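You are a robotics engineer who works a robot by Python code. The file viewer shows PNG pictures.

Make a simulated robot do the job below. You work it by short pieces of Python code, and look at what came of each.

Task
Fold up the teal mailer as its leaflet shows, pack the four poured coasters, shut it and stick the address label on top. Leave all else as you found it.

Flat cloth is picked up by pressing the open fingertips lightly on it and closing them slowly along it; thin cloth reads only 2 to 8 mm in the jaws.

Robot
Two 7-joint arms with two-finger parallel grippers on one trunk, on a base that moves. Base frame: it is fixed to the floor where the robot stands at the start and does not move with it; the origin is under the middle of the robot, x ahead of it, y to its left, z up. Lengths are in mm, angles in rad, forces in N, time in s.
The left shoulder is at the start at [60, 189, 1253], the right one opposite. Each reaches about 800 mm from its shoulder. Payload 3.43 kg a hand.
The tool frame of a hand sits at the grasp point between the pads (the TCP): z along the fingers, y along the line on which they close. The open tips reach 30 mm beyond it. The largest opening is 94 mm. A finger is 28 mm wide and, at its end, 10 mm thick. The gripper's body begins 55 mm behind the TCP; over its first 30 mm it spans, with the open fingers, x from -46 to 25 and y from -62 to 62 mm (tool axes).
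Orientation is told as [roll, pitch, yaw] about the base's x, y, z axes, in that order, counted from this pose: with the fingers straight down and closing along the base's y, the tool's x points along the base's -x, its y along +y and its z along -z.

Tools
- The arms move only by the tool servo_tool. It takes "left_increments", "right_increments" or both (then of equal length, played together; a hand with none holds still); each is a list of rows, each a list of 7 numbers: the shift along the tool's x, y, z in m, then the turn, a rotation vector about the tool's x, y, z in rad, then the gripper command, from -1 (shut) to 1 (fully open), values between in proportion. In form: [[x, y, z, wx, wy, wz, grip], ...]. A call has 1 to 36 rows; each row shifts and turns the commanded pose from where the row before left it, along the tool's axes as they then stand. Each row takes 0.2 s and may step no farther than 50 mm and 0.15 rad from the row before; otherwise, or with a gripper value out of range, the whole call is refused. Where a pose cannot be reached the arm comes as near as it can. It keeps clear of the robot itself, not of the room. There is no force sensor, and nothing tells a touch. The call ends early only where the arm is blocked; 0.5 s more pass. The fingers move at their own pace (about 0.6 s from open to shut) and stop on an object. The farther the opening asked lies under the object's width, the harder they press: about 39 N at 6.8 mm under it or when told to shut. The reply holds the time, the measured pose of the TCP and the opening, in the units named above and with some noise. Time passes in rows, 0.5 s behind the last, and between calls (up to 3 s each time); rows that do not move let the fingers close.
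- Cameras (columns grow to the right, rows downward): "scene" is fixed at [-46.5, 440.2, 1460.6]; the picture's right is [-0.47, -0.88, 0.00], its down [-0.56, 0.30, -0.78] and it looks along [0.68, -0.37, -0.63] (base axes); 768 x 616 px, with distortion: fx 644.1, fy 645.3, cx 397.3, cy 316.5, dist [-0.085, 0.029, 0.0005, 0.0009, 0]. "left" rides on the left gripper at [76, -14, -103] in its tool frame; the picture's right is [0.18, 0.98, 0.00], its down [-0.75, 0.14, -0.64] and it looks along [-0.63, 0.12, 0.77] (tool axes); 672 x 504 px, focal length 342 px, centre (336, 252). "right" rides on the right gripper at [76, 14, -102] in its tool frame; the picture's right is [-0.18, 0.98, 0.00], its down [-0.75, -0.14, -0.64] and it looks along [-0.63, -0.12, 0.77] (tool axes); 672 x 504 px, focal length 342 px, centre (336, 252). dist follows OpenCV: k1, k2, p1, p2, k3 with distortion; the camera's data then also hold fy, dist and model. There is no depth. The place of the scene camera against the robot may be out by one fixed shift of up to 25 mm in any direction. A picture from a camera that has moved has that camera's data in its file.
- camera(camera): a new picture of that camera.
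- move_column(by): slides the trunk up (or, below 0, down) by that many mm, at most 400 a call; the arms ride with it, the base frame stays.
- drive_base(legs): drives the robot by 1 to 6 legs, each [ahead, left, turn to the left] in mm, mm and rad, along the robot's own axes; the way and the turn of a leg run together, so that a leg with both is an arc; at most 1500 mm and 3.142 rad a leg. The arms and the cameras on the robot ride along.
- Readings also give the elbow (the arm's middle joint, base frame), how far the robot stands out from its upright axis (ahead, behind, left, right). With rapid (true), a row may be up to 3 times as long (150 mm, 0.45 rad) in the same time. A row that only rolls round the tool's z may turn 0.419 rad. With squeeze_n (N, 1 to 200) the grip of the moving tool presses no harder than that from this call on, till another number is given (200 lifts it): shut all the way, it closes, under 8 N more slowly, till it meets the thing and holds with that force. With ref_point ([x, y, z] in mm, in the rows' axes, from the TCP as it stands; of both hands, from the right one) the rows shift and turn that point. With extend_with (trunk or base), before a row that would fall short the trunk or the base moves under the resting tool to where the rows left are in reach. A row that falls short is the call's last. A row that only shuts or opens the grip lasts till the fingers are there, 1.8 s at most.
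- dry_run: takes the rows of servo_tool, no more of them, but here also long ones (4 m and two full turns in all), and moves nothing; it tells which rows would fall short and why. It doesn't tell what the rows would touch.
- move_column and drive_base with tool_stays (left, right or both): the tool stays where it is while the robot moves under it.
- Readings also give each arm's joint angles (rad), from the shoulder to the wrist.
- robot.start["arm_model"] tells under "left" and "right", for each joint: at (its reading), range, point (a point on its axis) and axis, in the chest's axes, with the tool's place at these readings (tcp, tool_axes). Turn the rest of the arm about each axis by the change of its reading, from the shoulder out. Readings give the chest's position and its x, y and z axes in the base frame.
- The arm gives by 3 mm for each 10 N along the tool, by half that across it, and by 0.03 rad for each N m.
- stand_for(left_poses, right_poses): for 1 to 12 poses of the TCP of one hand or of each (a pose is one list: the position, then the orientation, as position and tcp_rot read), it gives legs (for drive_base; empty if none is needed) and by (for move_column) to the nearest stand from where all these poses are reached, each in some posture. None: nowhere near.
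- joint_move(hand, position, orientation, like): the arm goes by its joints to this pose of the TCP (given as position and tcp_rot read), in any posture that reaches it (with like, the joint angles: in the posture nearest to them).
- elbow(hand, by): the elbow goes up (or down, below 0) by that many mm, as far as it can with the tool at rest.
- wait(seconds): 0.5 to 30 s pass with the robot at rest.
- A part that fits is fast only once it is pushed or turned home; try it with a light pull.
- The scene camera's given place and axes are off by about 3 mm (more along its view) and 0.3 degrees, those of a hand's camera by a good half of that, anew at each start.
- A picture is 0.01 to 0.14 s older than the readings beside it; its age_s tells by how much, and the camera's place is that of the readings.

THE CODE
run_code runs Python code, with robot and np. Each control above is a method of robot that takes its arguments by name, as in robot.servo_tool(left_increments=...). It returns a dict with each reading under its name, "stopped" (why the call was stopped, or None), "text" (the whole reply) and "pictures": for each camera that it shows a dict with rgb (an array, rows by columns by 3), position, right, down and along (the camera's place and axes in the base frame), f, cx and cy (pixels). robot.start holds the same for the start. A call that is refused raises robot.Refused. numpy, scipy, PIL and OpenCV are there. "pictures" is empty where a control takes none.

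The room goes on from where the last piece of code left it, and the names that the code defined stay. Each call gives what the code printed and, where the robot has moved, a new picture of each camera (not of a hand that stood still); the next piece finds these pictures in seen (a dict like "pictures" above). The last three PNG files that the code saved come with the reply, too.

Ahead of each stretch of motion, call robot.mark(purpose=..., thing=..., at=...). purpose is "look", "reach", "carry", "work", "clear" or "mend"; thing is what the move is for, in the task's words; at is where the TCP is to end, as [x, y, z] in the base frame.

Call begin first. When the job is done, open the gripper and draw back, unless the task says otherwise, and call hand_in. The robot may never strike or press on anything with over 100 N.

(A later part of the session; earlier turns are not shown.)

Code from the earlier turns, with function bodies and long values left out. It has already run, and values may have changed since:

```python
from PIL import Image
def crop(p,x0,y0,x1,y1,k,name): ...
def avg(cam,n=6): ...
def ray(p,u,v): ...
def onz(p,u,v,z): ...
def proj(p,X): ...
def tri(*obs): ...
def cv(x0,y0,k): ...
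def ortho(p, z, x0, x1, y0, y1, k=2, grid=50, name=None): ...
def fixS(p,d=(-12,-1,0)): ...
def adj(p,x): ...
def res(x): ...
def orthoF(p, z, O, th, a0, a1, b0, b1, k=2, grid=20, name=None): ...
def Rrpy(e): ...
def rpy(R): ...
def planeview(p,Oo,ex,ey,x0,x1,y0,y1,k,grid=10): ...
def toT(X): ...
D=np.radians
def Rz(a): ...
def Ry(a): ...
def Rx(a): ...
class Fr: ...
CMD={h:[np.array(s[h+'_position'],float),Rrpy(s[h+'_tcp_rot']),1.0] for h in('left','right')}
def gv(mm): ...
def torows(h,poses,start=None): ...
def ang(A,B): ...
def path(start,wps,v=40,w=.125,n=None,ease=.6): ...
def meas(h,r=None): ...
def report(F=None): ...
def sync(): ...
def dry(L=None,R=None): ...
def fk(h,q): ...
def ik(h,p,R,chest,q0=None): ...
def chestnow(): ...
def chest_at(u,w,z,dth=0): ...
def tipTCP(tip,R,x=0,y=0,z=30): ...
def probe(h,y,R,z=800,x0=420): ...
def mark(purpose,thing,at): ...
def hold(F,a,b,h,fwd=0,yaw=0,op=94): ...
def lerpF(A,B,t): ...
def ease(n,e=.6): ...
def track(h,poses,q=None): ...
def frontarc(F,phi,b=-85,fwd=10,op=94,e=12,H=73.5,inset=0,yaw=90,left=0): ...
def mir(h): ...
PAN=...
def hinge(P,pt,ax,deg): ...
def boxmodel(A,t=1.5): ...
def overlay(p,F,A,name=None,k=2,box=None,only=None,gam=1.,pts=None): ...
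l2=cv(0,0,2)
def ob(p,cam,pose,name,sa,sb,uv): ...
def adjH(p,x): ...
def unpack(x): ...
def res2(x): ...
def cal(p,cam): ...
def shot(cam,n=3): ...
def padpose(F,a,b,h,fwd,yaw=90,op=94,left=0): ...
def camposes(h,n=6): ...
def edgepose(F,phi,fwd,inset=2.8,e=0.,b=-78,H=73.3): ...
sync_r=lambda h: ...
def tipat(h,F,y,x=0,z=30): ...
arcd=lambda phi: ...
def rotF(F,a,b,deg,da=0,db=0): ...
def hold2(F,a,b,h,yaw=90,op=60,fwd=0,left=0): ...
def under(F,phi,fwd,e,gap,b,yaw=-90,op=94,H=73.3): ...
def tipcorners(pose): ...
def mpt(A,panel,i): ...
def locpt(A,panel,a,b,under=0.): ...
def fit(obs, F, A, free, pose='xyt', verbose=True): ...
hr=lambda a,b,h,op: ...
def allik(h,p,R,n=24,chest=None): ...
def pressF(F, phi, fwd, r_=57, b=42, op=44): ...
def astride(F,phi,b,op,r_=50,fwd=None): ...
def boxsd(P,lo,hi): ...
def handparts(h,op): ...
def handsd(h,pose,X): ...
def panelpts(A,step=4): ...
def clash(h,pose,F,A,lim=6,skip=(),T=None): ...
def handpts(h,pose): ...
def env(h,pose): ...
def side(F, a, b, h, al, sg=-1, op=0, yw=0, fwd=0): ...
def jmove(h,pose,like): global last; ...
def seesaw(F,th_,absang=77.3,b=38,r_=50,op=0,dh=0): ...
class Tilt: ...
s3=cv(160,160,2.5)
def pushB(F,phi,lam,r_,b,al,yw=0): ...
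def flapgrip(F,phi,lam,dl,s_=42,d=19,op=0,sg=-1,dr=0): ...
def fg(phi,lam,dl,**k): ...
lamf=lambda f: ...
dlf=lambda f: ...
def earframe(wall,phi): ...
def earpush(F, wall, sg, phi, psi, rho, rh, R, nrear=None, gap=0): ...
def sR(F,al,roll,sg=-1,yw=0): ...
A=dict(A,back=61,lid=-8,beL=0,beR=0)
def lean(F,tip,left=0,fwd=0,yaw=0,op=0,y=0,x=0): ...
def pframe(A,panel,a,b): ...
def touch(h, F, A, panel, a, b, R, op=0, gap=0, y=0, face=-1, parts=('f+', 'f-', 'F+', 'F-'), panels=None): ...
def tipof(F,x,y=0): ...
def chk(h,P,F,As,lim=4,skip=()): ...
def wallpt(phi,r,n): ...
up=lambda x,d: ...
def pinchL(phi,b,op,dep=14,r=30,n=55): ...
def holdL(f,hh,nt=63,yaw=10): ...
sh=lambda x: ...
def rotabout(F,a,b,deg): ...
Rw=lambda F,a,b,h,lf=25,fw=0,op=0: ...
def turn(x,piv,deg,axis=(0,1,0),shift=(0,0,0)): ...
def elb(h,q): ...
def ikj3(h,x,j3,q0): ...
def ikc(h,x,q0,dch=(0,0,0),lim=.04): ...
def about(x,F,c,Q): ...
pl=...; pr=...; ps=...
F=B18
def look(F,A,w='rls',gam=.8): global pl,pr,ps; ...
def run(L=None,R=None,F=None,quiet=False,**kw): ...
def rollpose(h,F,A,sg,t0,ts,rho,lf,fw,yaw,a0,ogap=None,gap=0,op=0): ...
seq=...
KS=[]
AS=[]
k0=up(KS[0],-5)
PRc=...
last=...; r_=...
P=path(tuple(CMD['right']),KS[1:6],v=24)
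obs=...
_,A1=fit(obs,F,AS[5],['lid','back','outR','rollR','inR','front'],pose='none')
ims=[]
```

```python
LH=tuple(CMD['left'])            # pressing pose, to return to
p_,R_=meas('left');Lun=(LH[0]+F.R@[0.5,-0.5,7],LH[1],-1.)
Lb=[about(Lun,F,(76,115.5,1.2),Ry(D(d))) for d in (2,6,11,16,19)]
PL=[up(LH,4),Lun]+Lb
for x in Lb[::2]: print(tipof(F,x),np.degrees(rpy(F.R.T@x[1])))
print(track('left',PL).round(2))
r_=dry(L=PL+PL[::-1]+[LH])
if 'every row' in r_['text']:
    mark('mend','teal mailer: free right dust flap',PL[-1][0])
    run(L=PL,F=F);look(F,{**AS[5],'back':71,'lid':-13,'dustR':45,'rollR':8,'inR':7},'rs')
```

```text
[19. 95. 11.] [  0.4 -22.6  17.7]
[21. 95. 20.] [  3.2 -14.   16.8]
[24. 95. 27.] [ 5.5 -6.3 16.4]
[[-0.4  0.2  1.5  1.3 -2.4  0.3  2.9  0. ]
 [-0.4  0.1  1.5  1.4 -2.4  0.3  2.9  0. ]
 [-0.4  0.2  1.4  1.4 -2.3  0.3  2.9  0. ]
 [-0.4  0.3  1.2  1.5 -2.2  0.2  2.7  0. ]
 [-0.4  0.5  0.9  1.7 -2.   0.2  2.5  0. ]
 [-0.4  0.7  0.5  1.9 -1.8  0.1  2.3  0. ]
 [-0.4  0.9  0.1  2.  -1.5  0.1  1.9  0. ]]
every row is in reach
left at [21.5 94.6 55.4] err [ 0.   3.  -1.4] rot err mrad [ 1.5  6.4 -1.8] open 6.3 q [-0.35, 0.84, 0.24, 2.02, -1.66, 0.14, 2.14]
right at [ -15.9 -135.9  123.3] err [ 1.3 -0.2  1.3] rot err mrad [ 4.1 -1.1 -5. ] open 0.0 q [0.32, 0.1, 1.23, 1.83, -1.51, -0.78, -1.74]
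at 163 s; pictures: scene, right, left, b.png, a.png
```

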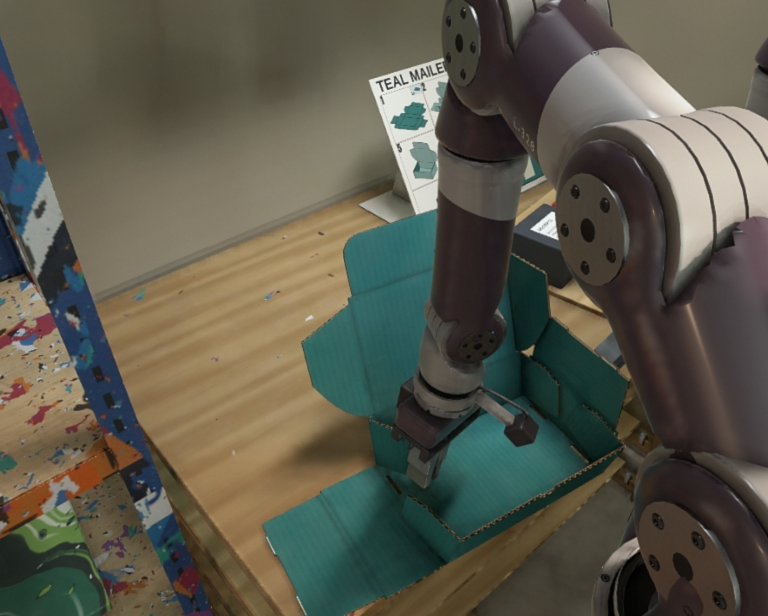

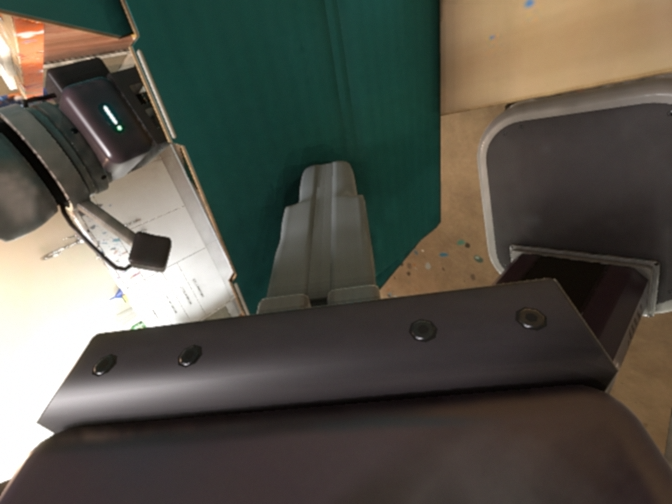

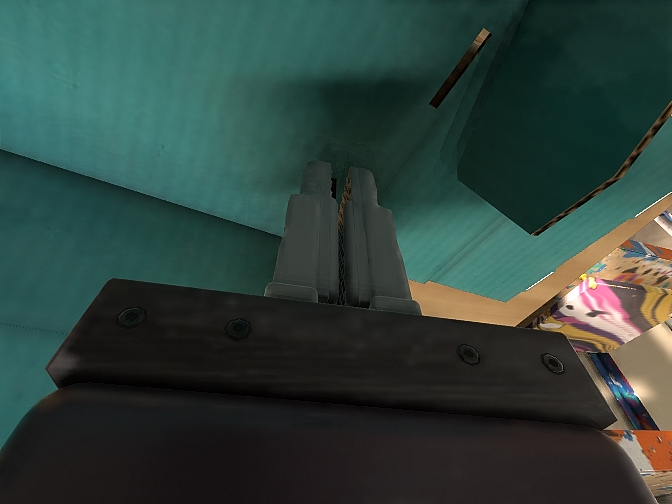

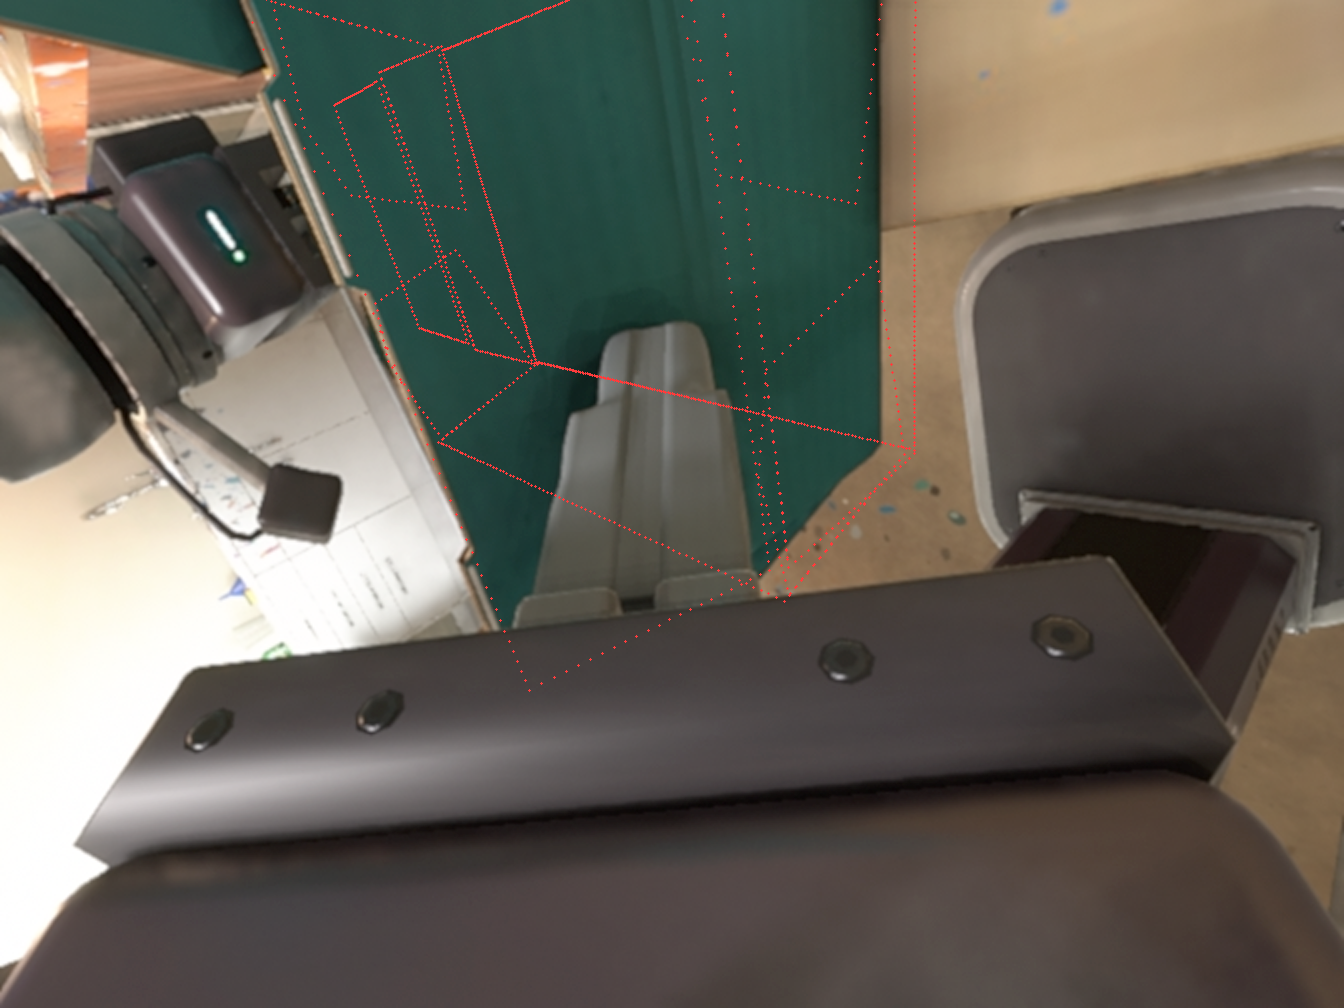

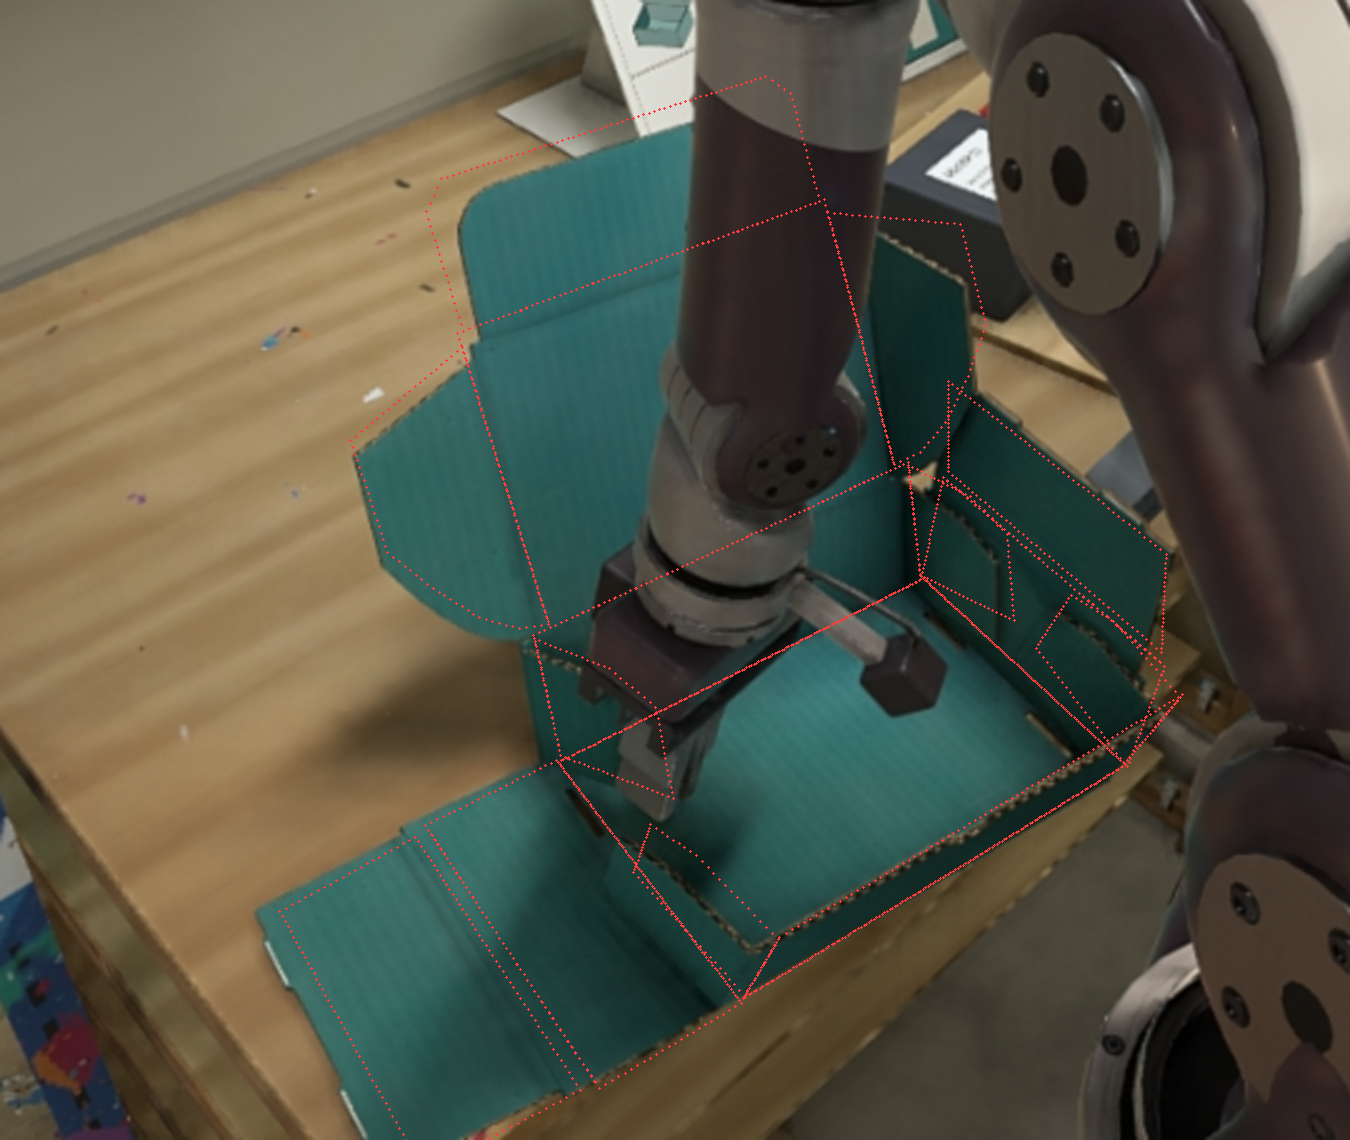

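```python
obs=[(ps,'inL',70.5,269.5,s3(256,913)),(ps,'outL',77.5,191,s3(401,830)),(ps,'floor',53,111.5,s3(569,790)),(ps,'floor',27,111.5,s3(601,835)),(ps,'floor',53,-111.5,s3(927,612)),(ps,'floor',27,-111.5,s3(963,647)),(ps,'floor',-27,-111.5,s3(1029,714)),
(ps,'back',149,116,s3(522,648)),(ps,'dustL',268,171,s3(353,457)),(ps,'dustL',214,171,s3(380,563)),(ps,'lid',297,107,s3(478,347)),(ps,'front',-149.5,116,s3(757,952)),
(ps,'dustR',268,-171,s3(967,287)),(ps,'inR',-70.5,-269.5,s3(1175,553)),(ps,'inR',70.5,-269.5,s3(975,397)),(ps,'outR',-77.5,-191,s3(1160,655)),(ps,'beR',131,-188,s3(997,560)),(ps,'beR',80,-188,s3(997,645)),
(pr,'dustR',214,-171,l2(243,76)),(pr,'inR',27,-269.5,l2(358,287)),(pr,'inR',-27,-269.5,l2(470,548)),(pr,'outR',-77.5,-118,l2(880,445)),
(pl,'floor',-27,111.5,(434,106)),(pl,'floor',-53,111.5,(486,32)),(pl,'feL',-131,188,(534,234)),(pl,'inL',70.5,269.5,(506,302))]
A0={**AS[5],'back':73,'lid':-8,'dustR':80,'outR':82,'rollR':8,'inR':7}
PANK=dict(PAN)
B19,A1=fit(obs,F,A0,['lid','back','outR','inR','front','dustR','beR','feL'],pose='xyt')
_=fit(obs,B19,A1,['lid','back','outR','inR','front','dustR','beR','feL','outL'],pose='all')
for r,rho in((6,15),(19,32),(41,49),(65,64)): print(locpt(A1,'dustR',149+r,-107-rho).round(0))
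print('panel rear',locpt(A1,'inR',74,-198).round(0),locpt(A1,'inR',70.5,-269.5).round(0))
p_,R_=meas('left');print('L tip',tipat('left',B19,0,13),np.degrees(rpy(B19.R.T@R_)),'R tip',tipat('right',B19,0))
overlay(ps,B19,A1,'a.png',k=6,box=(480,230,660,470),gam=.7);overlay(pr,B19,A1,'b.png',k=2,gam=.7);
```

```text
shift [ 1. 11.  0.] rot [-0.  -0.  -1.1] {'lid': np.float64(-7.2), 'back': np.float64(76.7), 'outR': np.float64(83.0), 'inR': np.float64(6.9), 'front': np.float64(74.2), 'dustR': np.float64(82.2), 'beR': np.float64(91.2), 'feL': np.float64(79.8)} res [-0.6 -0.9  0.7 -1.2  1.6  1.2 -0.1 -1.4  0.9  2.  -0.8  0.4  0.7  0.8
 -0.6 -1.3  0.4 -0.3  1.1  1.4 -2.5 -0.1 -1.7  0.1 -1.6 -1.4 -2.1  0.1
 -7.8 -7.4 -1.1  7.6  0.1  0.7  0.  -0.4  0.5  0.1  1.7 -2.4  0.1  0.9
  0.8  1.8  2.9 -7.1 -4.4  5.7  0.1 -0.4  1.3 -0.9]
shift [0.2 0.2 1. ] rot [ 0.1 -0.3  0.2] {'lid': np.float64(-6.7), 'back': np.float64(76.6), 'outR': np.float64(81.4), 'inR': np.float64(10.1), 'front': np.float64(74.0), 'dustR': np.float64(80.1), 'beR': np.float64(91.3), 'feL': np.float64(81.1), 'outL': np.float64(-0.7)} res [-0.6 -0.2  0.5 -1.2  1.4  0.7 -0.2 -1.8  0.5  1.2 -1.1 -0.3  0.5  0.2
 -0.8 -1.8  0.5 -0.7  1.1  1.  -2.1 -0.6 -1.1  0.2  0.3 -2.3 -1.8  0.1
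 -7.7 -7.7  0.1  6.6 -0.2 -0.  -0.3 -1.1 -0.1  0.4  0.6 -1.3  0.1  1.7
  0.5  1.5  3.9 -6.3 -3.3  5.9  0.  -0.2  2.1 -1.4]
[  81. -109.   84.]
[  70. -111.  102.]
[  62. -114.  129.]
[  56. -116.  157.]
panel rear [  74. -127.   82.] [  70. -117.  153.]
L tip [ 8.6 83.8 24.3] [ 5.7 -6.  17.3] R tip [ -10.2 -126.5  102. ]
at 163 s; pictures: a.png, b.png
```

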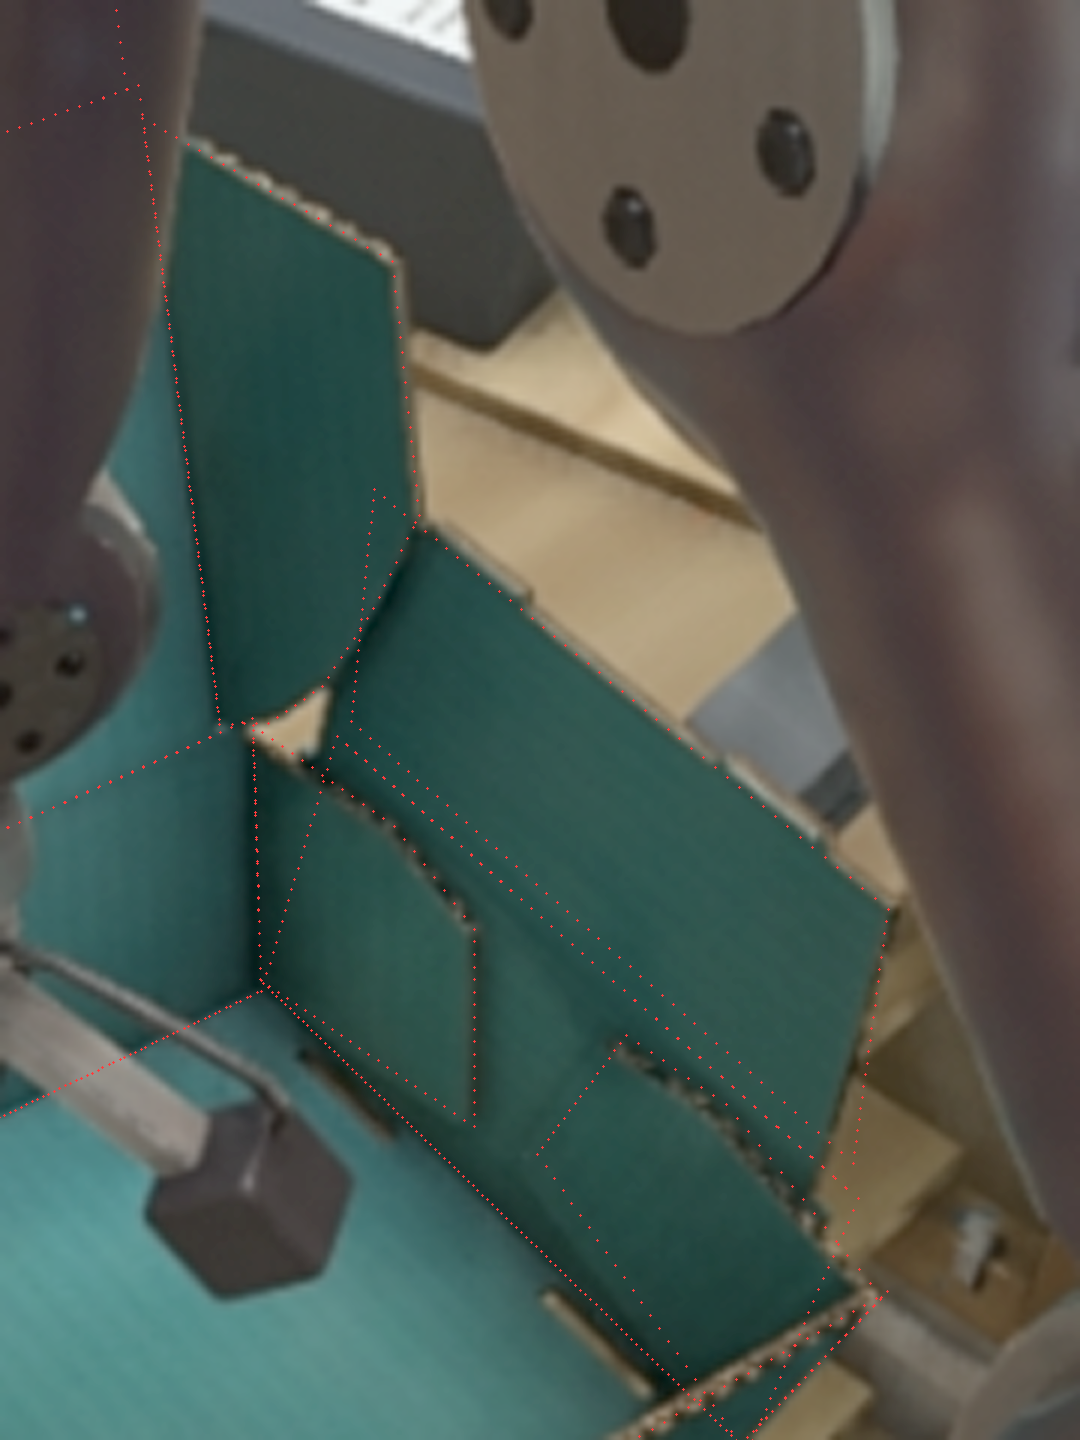

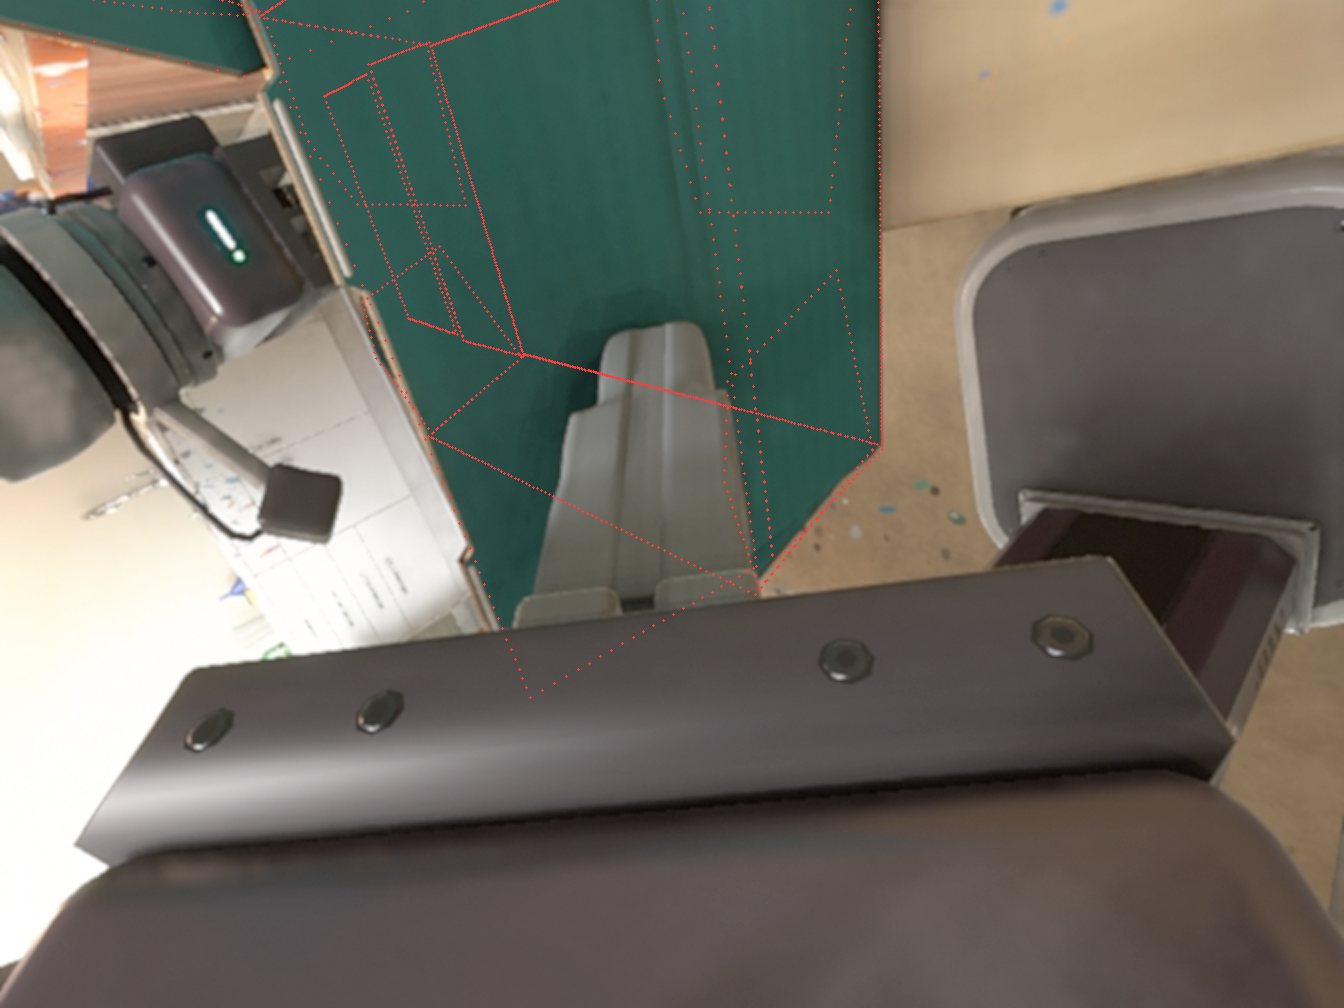

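```python
import inspect
F=B19
print(A1)
look(F,A1,'rls')
```

```text
{'front': np.float64(74.16745868618105), 'back': np.float64(76.70922952132595), 'lid': np.float64(-7.202731483327661), 'dustR': np.float64(82.17328996520718), 'beL': 108, 'beR': np.float64(91.20303948587349), 'feL': np.float64(79.77896844688945), 'feR': 88, 'outR': np.float64(82.97235198374716), 'rollR': 8, 'inR': np.float64(6.874398611700142)}
at 163 s; pictures: b.png, c.png, a.png
```

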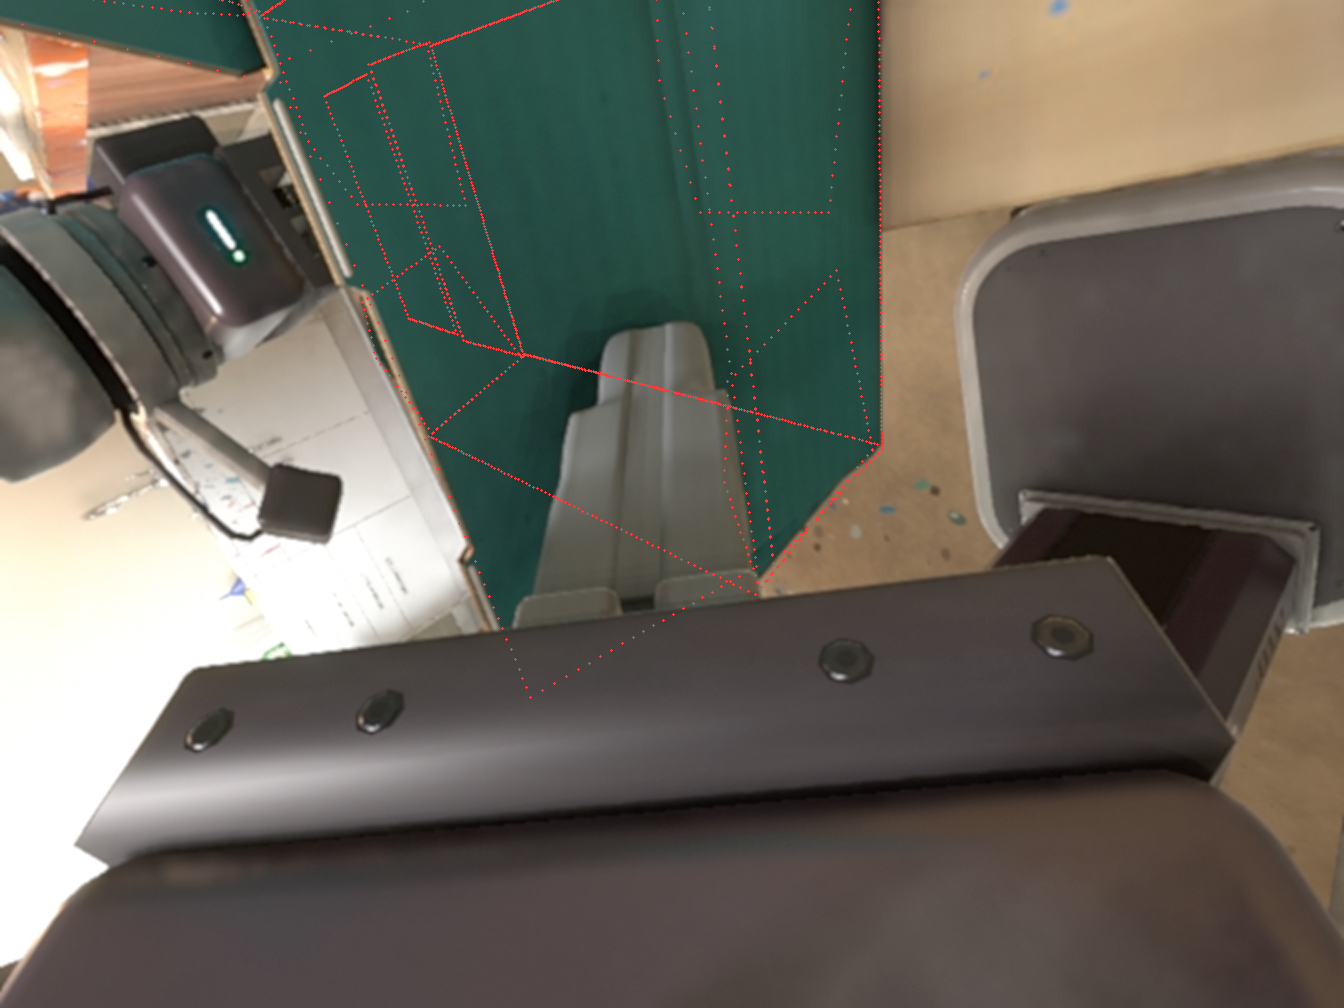

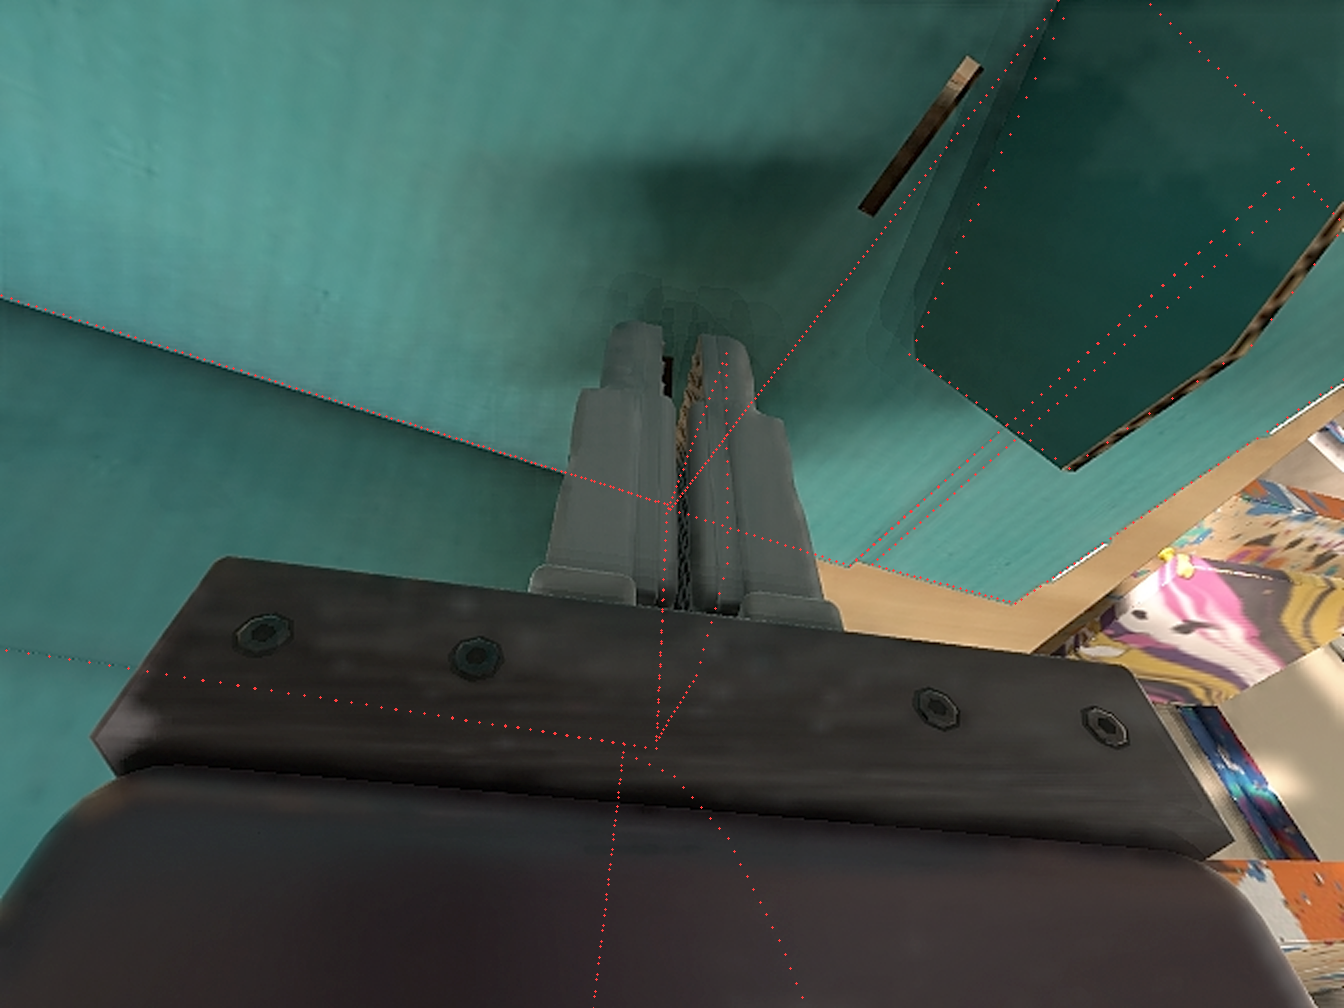

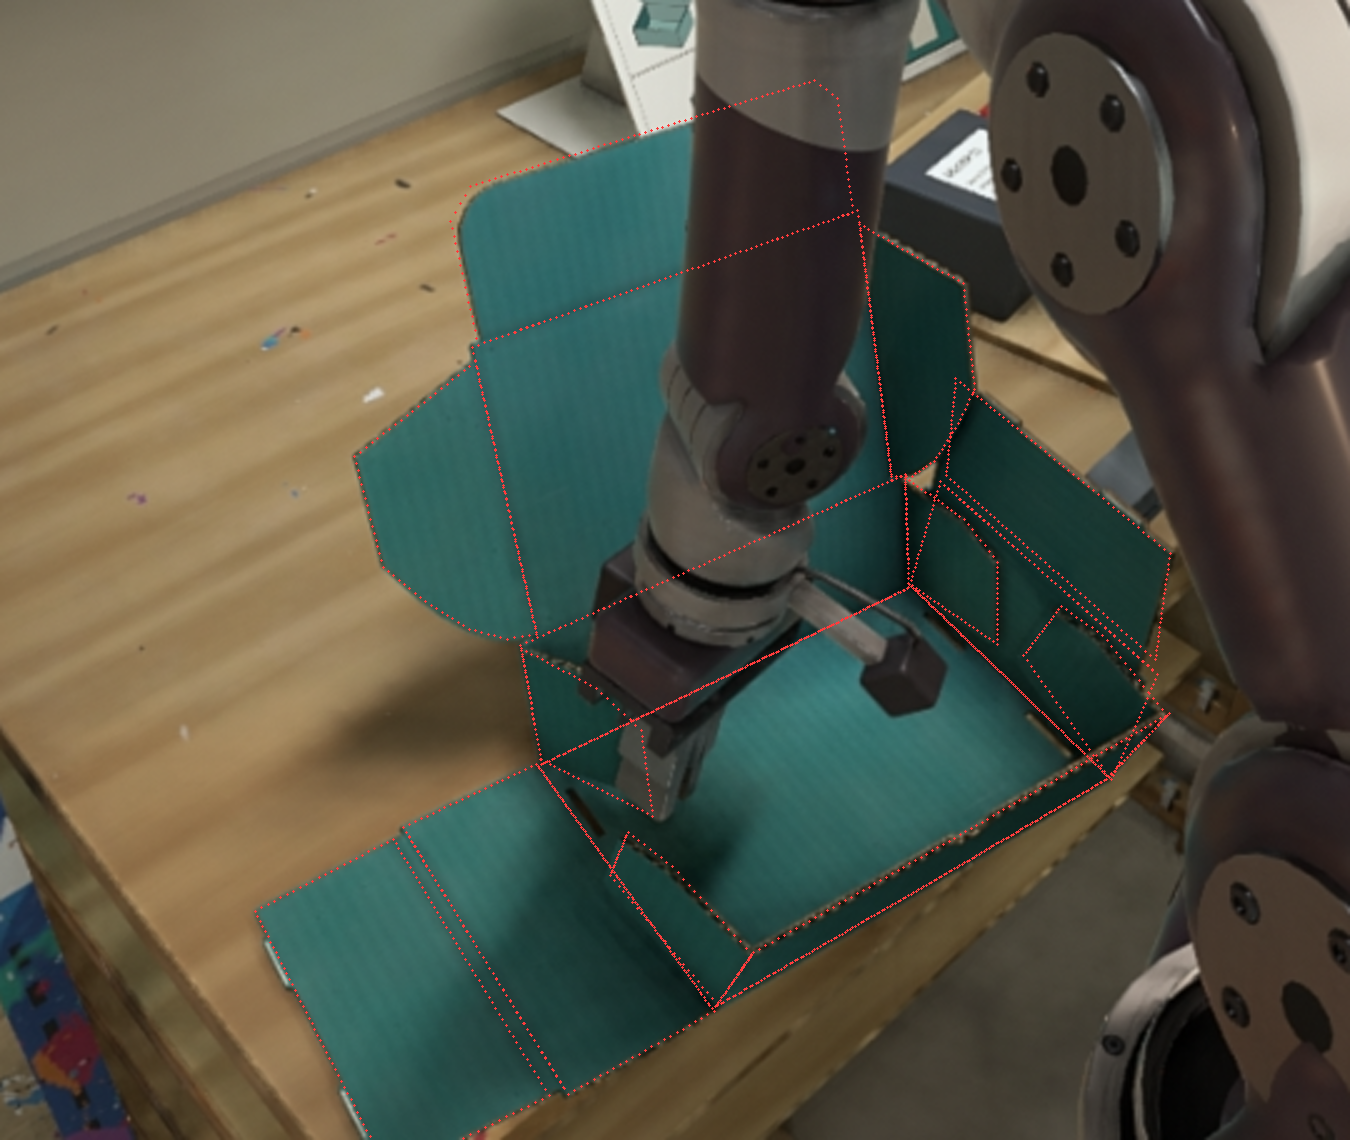

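```python
report(F)
print(PAN)
overlay(ps,F,None,'a.png',k=8,box=(490,230,640,420),gam=.7)
```

```text
left at [18.9 83.9 55.4] err [-0.   3.  -1.4] rot err mrad [ 1.4  6.4 -1.8] open 6.3 q [-0.35, 0.84, 0.24, 2.02, -1.66, 0.14, 2.14]
right at [ -14.2 -147.2  123.3] err [ 1.3 -0.2  1.3] rot err mrad [ 4.1 -1.1 -5. ] open 0.0 q [0.32, 0.1, 1.23, 1.83, -1.51, -0.78, -1.74]
{'floor': [(-76, 118), (76, 118), (76, -118), (-76, -118)], 'front': [(-149.5, 116), (-76, 116), (-76, -116), (-149.5, -116)], 'back': [(76, 116), (149, 116), (149, -116), (76, -116)], 'lid': [(149, 107), (297, 107), (297, -107), (149, -107)], 'tuck': [(297, 104), (354, 104), (366, 92), (366, -92), (354, -104), (297, -104)], 'feL': [(-79, 116), (-80, 188), (-131, 188), (-144, 163), (-147, 116)], 'beL': [(79, 116), (80, 188), (131, 188), (144, 163), (147, 116)], 'outL': [(-77.5, 118), (-77.5, 191), (77.5, 191), (77.5, 118)], 'rollL': [(-74, 191), (-74, 198), (74, 198), (74, 191)], 'inL': [(-74, 198), (-70.5, 269.5), (70.5, 269.5), (74, 198)], 'dustL': [(151, 107), (155, 122), (168, 139), (190, 156), (214, 171), (268, 171), (290, 107)], 'feR': [(-79, -116), (-80, -188), (-131, -188), (-144, -163), (-147, -116)], 'beR': [(79, -116), (80, -188), (131, -188), (144, -163), (147, -116)], 'outR': [(-77.5, -118), (-77.5, -191), (77.5, -191), (77.5, -118)], 'rollR': [(-74, -191), (-74, -198), (74, -198), (74, -191)], 'inR': [(-74, -198), (-70.5, -269.5), (70.5, -269.5), (74, -198)], 'dustR': [(151, -107), (155, -122), (168, -139), (190, -156), (214, -171), (268, -171), (290, -107)]}
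at 163 s; pictures: a.png
```

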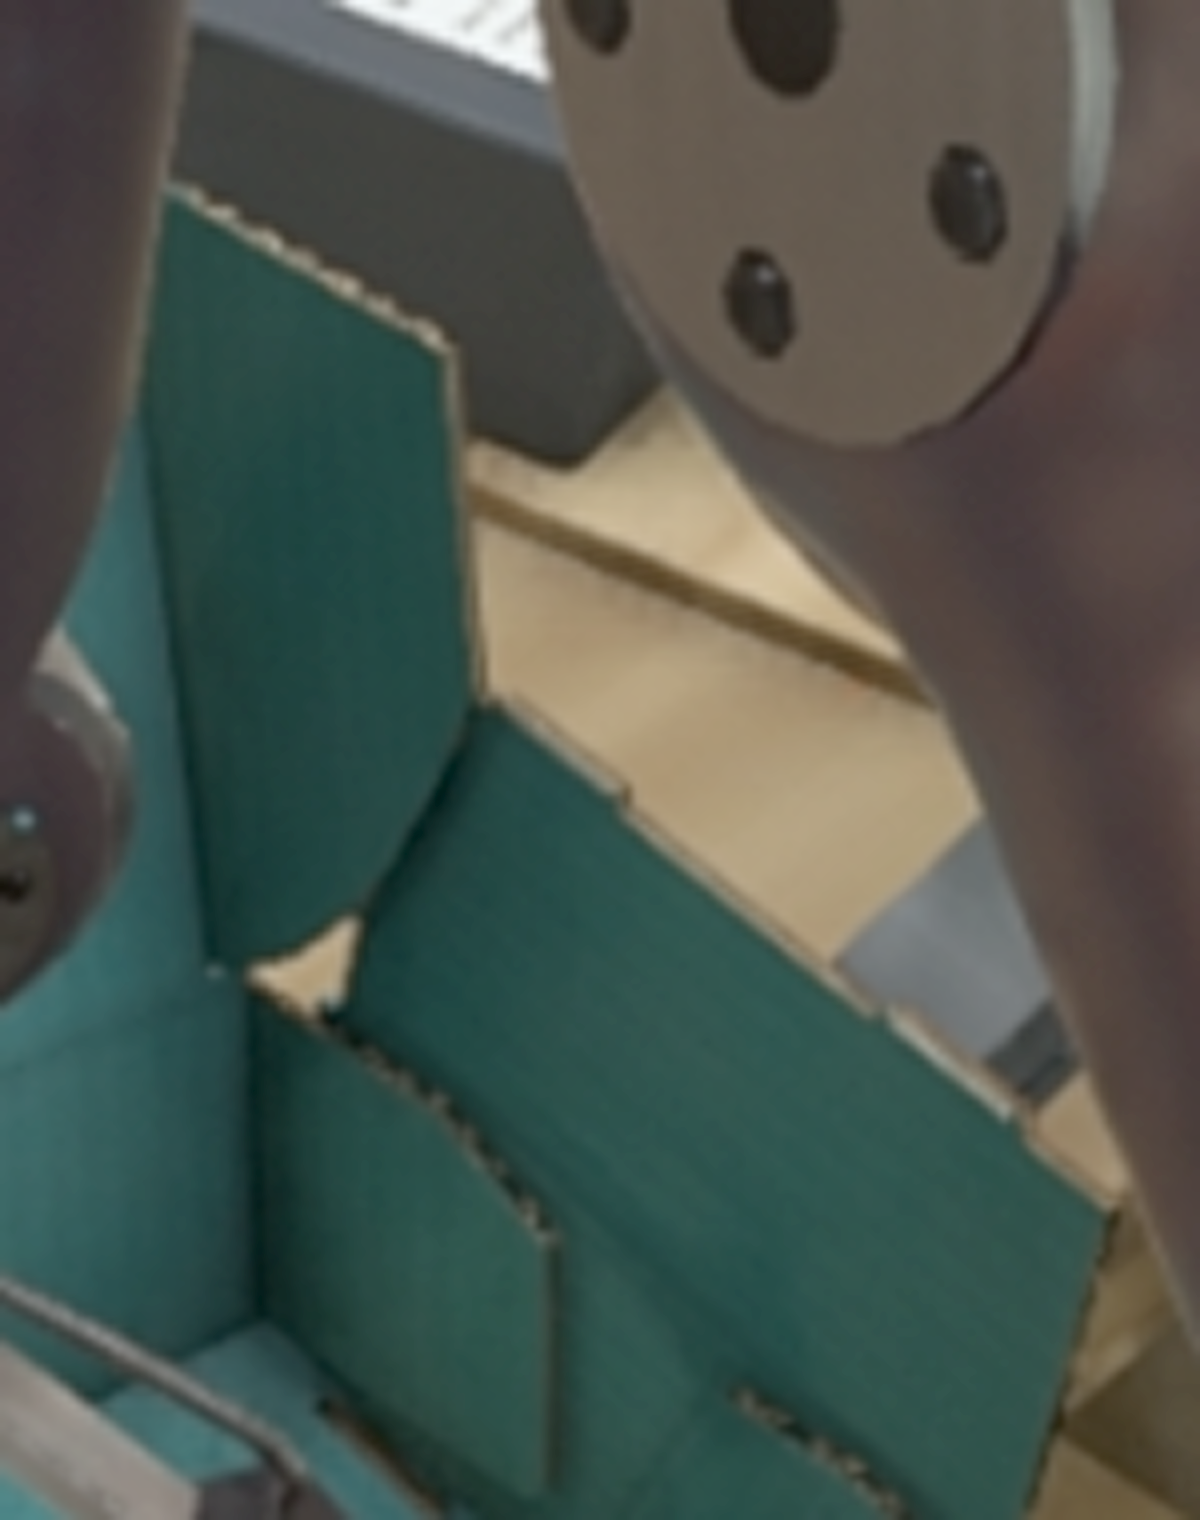

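```python
for bk in (77,72,68,65,62):
    A_={**A1,'back':bk}
    m=boxmodel(A_)
    print(bk,m['dustR'][1:6].round(0).tolist(),'panel',m['inR'][2:].round(0).tolist(),'ear top',m['beR'][:,2].max().round(0))
L77=tuple(CMD['left'])
Lb2=[about(L77,F,(76,115.5,1.2),Ry(D(d))) for d in (1,3,5.5,8,10.5,12,13)]
print(track('left',Lb2).round(2))
chk('left',[Lb2[-1]],F,{**A1,'back':64},skip=('beL',))
dry(L=Lb2)
```

```text
77 [[81.0, -109.0, 84.0], [69.0, -111.0, 102.0], [61.0, -114.0, 129.0], [55.0, -116.0, 156.0], [74.0, -116.0, 207.0]] panel [[70.0, -117.0, 153.0], [74.0, -127.0, 82.0]] ear top 79.0
72 [[88.0, -109.0, 84.0], [78.0, -111.0, 103.0], [72.0, -114.0, 130.0], [69.0, -116.0, 158.0], [92.0, -116.0, 206.0]] panel [[70.0, -117.0, 153.0], [74.0, -127.0, 82.0]] ear top 82.0
68 [[93.0, -109.0, 83.0], [85.0, -111.0, 102.0], [81.0, -114.0, 130.0], [80.0, -116.0, 158.0], [106.0, -116.0, 205.0]] panel [[70.0, -117.0, 153.0], [74.0, -127.0, 82.0]] ear top 83.0
65 [[97.0, -109.0, 82.0], [90.0, -111.0, 102.0], [88.0, -114.0, 129.0], [88.0, -116.0, 157.0], [117.0, -116.0, 203.0]] panel [[70.0, -117.0, 153.0], [74.0, -127.0, 82.0]] ear top 84.0
62 [[102.0, -109.0, 80.0], [95.0, -111.0, 101.0], [94.0, -114.0, 128.0], [96.0, -116.0, 157.0], [127.0, -116.0, 201.0]] panel [[70.0, -117.0, 153.0], [74.0, -127.0, 82.0]] ear top 85.0
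[[-0.4  0.9  0.   2.1 -1.4  0.1  1.9  0. ]
 [-0.4  1.  -0.1  2.1 -1.   0.2  1.4  0. ]
 [-0.3  1.  -0.1  2.1 -0.6  0.2  1.1  0. ]
 [-0.3  1.1 -0.2  2.1 -0.4  0.3  0.9  0. ]
 [-0.3  1.1 -0.2  2.  -0.3  0.3  0.8  0. ]
 [-0.3  1.1 -0.2  2.  -0.3  0.4  0.7  0. ]
 [-0.3  1.1 -0.2  2.  -0.2  0.4  0.7  0. ]]
[28. 85. 39.] op 0 [] (35, 361, 252)
every row is in reach
at 163 s; pictures: scene
```

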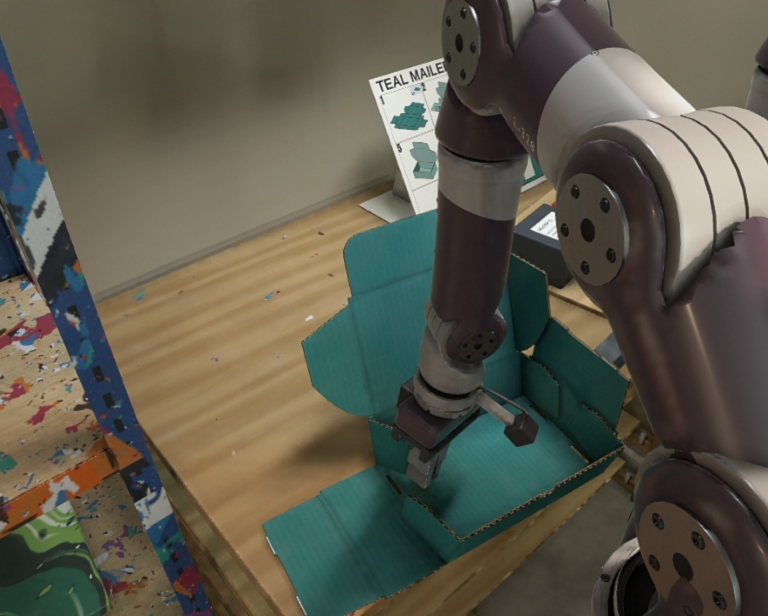

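```python
Lb2=[about(L77,F,(76,115.5,1.2),Ry(D(d))) for d in (.8,2,3.5,5.2,7,8.6,9.8,10.5)]
mark('mend','right dust flap of the teal mailer',Lb2[-1][0])
run(L=Lb2,F=F)
A2={**A1,'back':66.5,'dustR':45}
look(F,A2,'rs')
```

```text
left at [31.1 80.8 64.3] err [ 1.1 -0.1 -1.9] rot err mrad [-1.   7.9 -1.9] open 6.3 q [-0.33, 1.1, -0.23, 2.09, -0.33, 0.33, 0.77]
right at [ -13.2 -145.4  120.9] err [ 2.3  1.6 -1.1] rot err mrad [ 4.1 -1.1 -7. ] open 0.0 q [0.32, 0.1, 1.24, 1.83, -1.51, -0.78, -1.74]
at 165 s; pictures: scene, left, b.png, a.png
```

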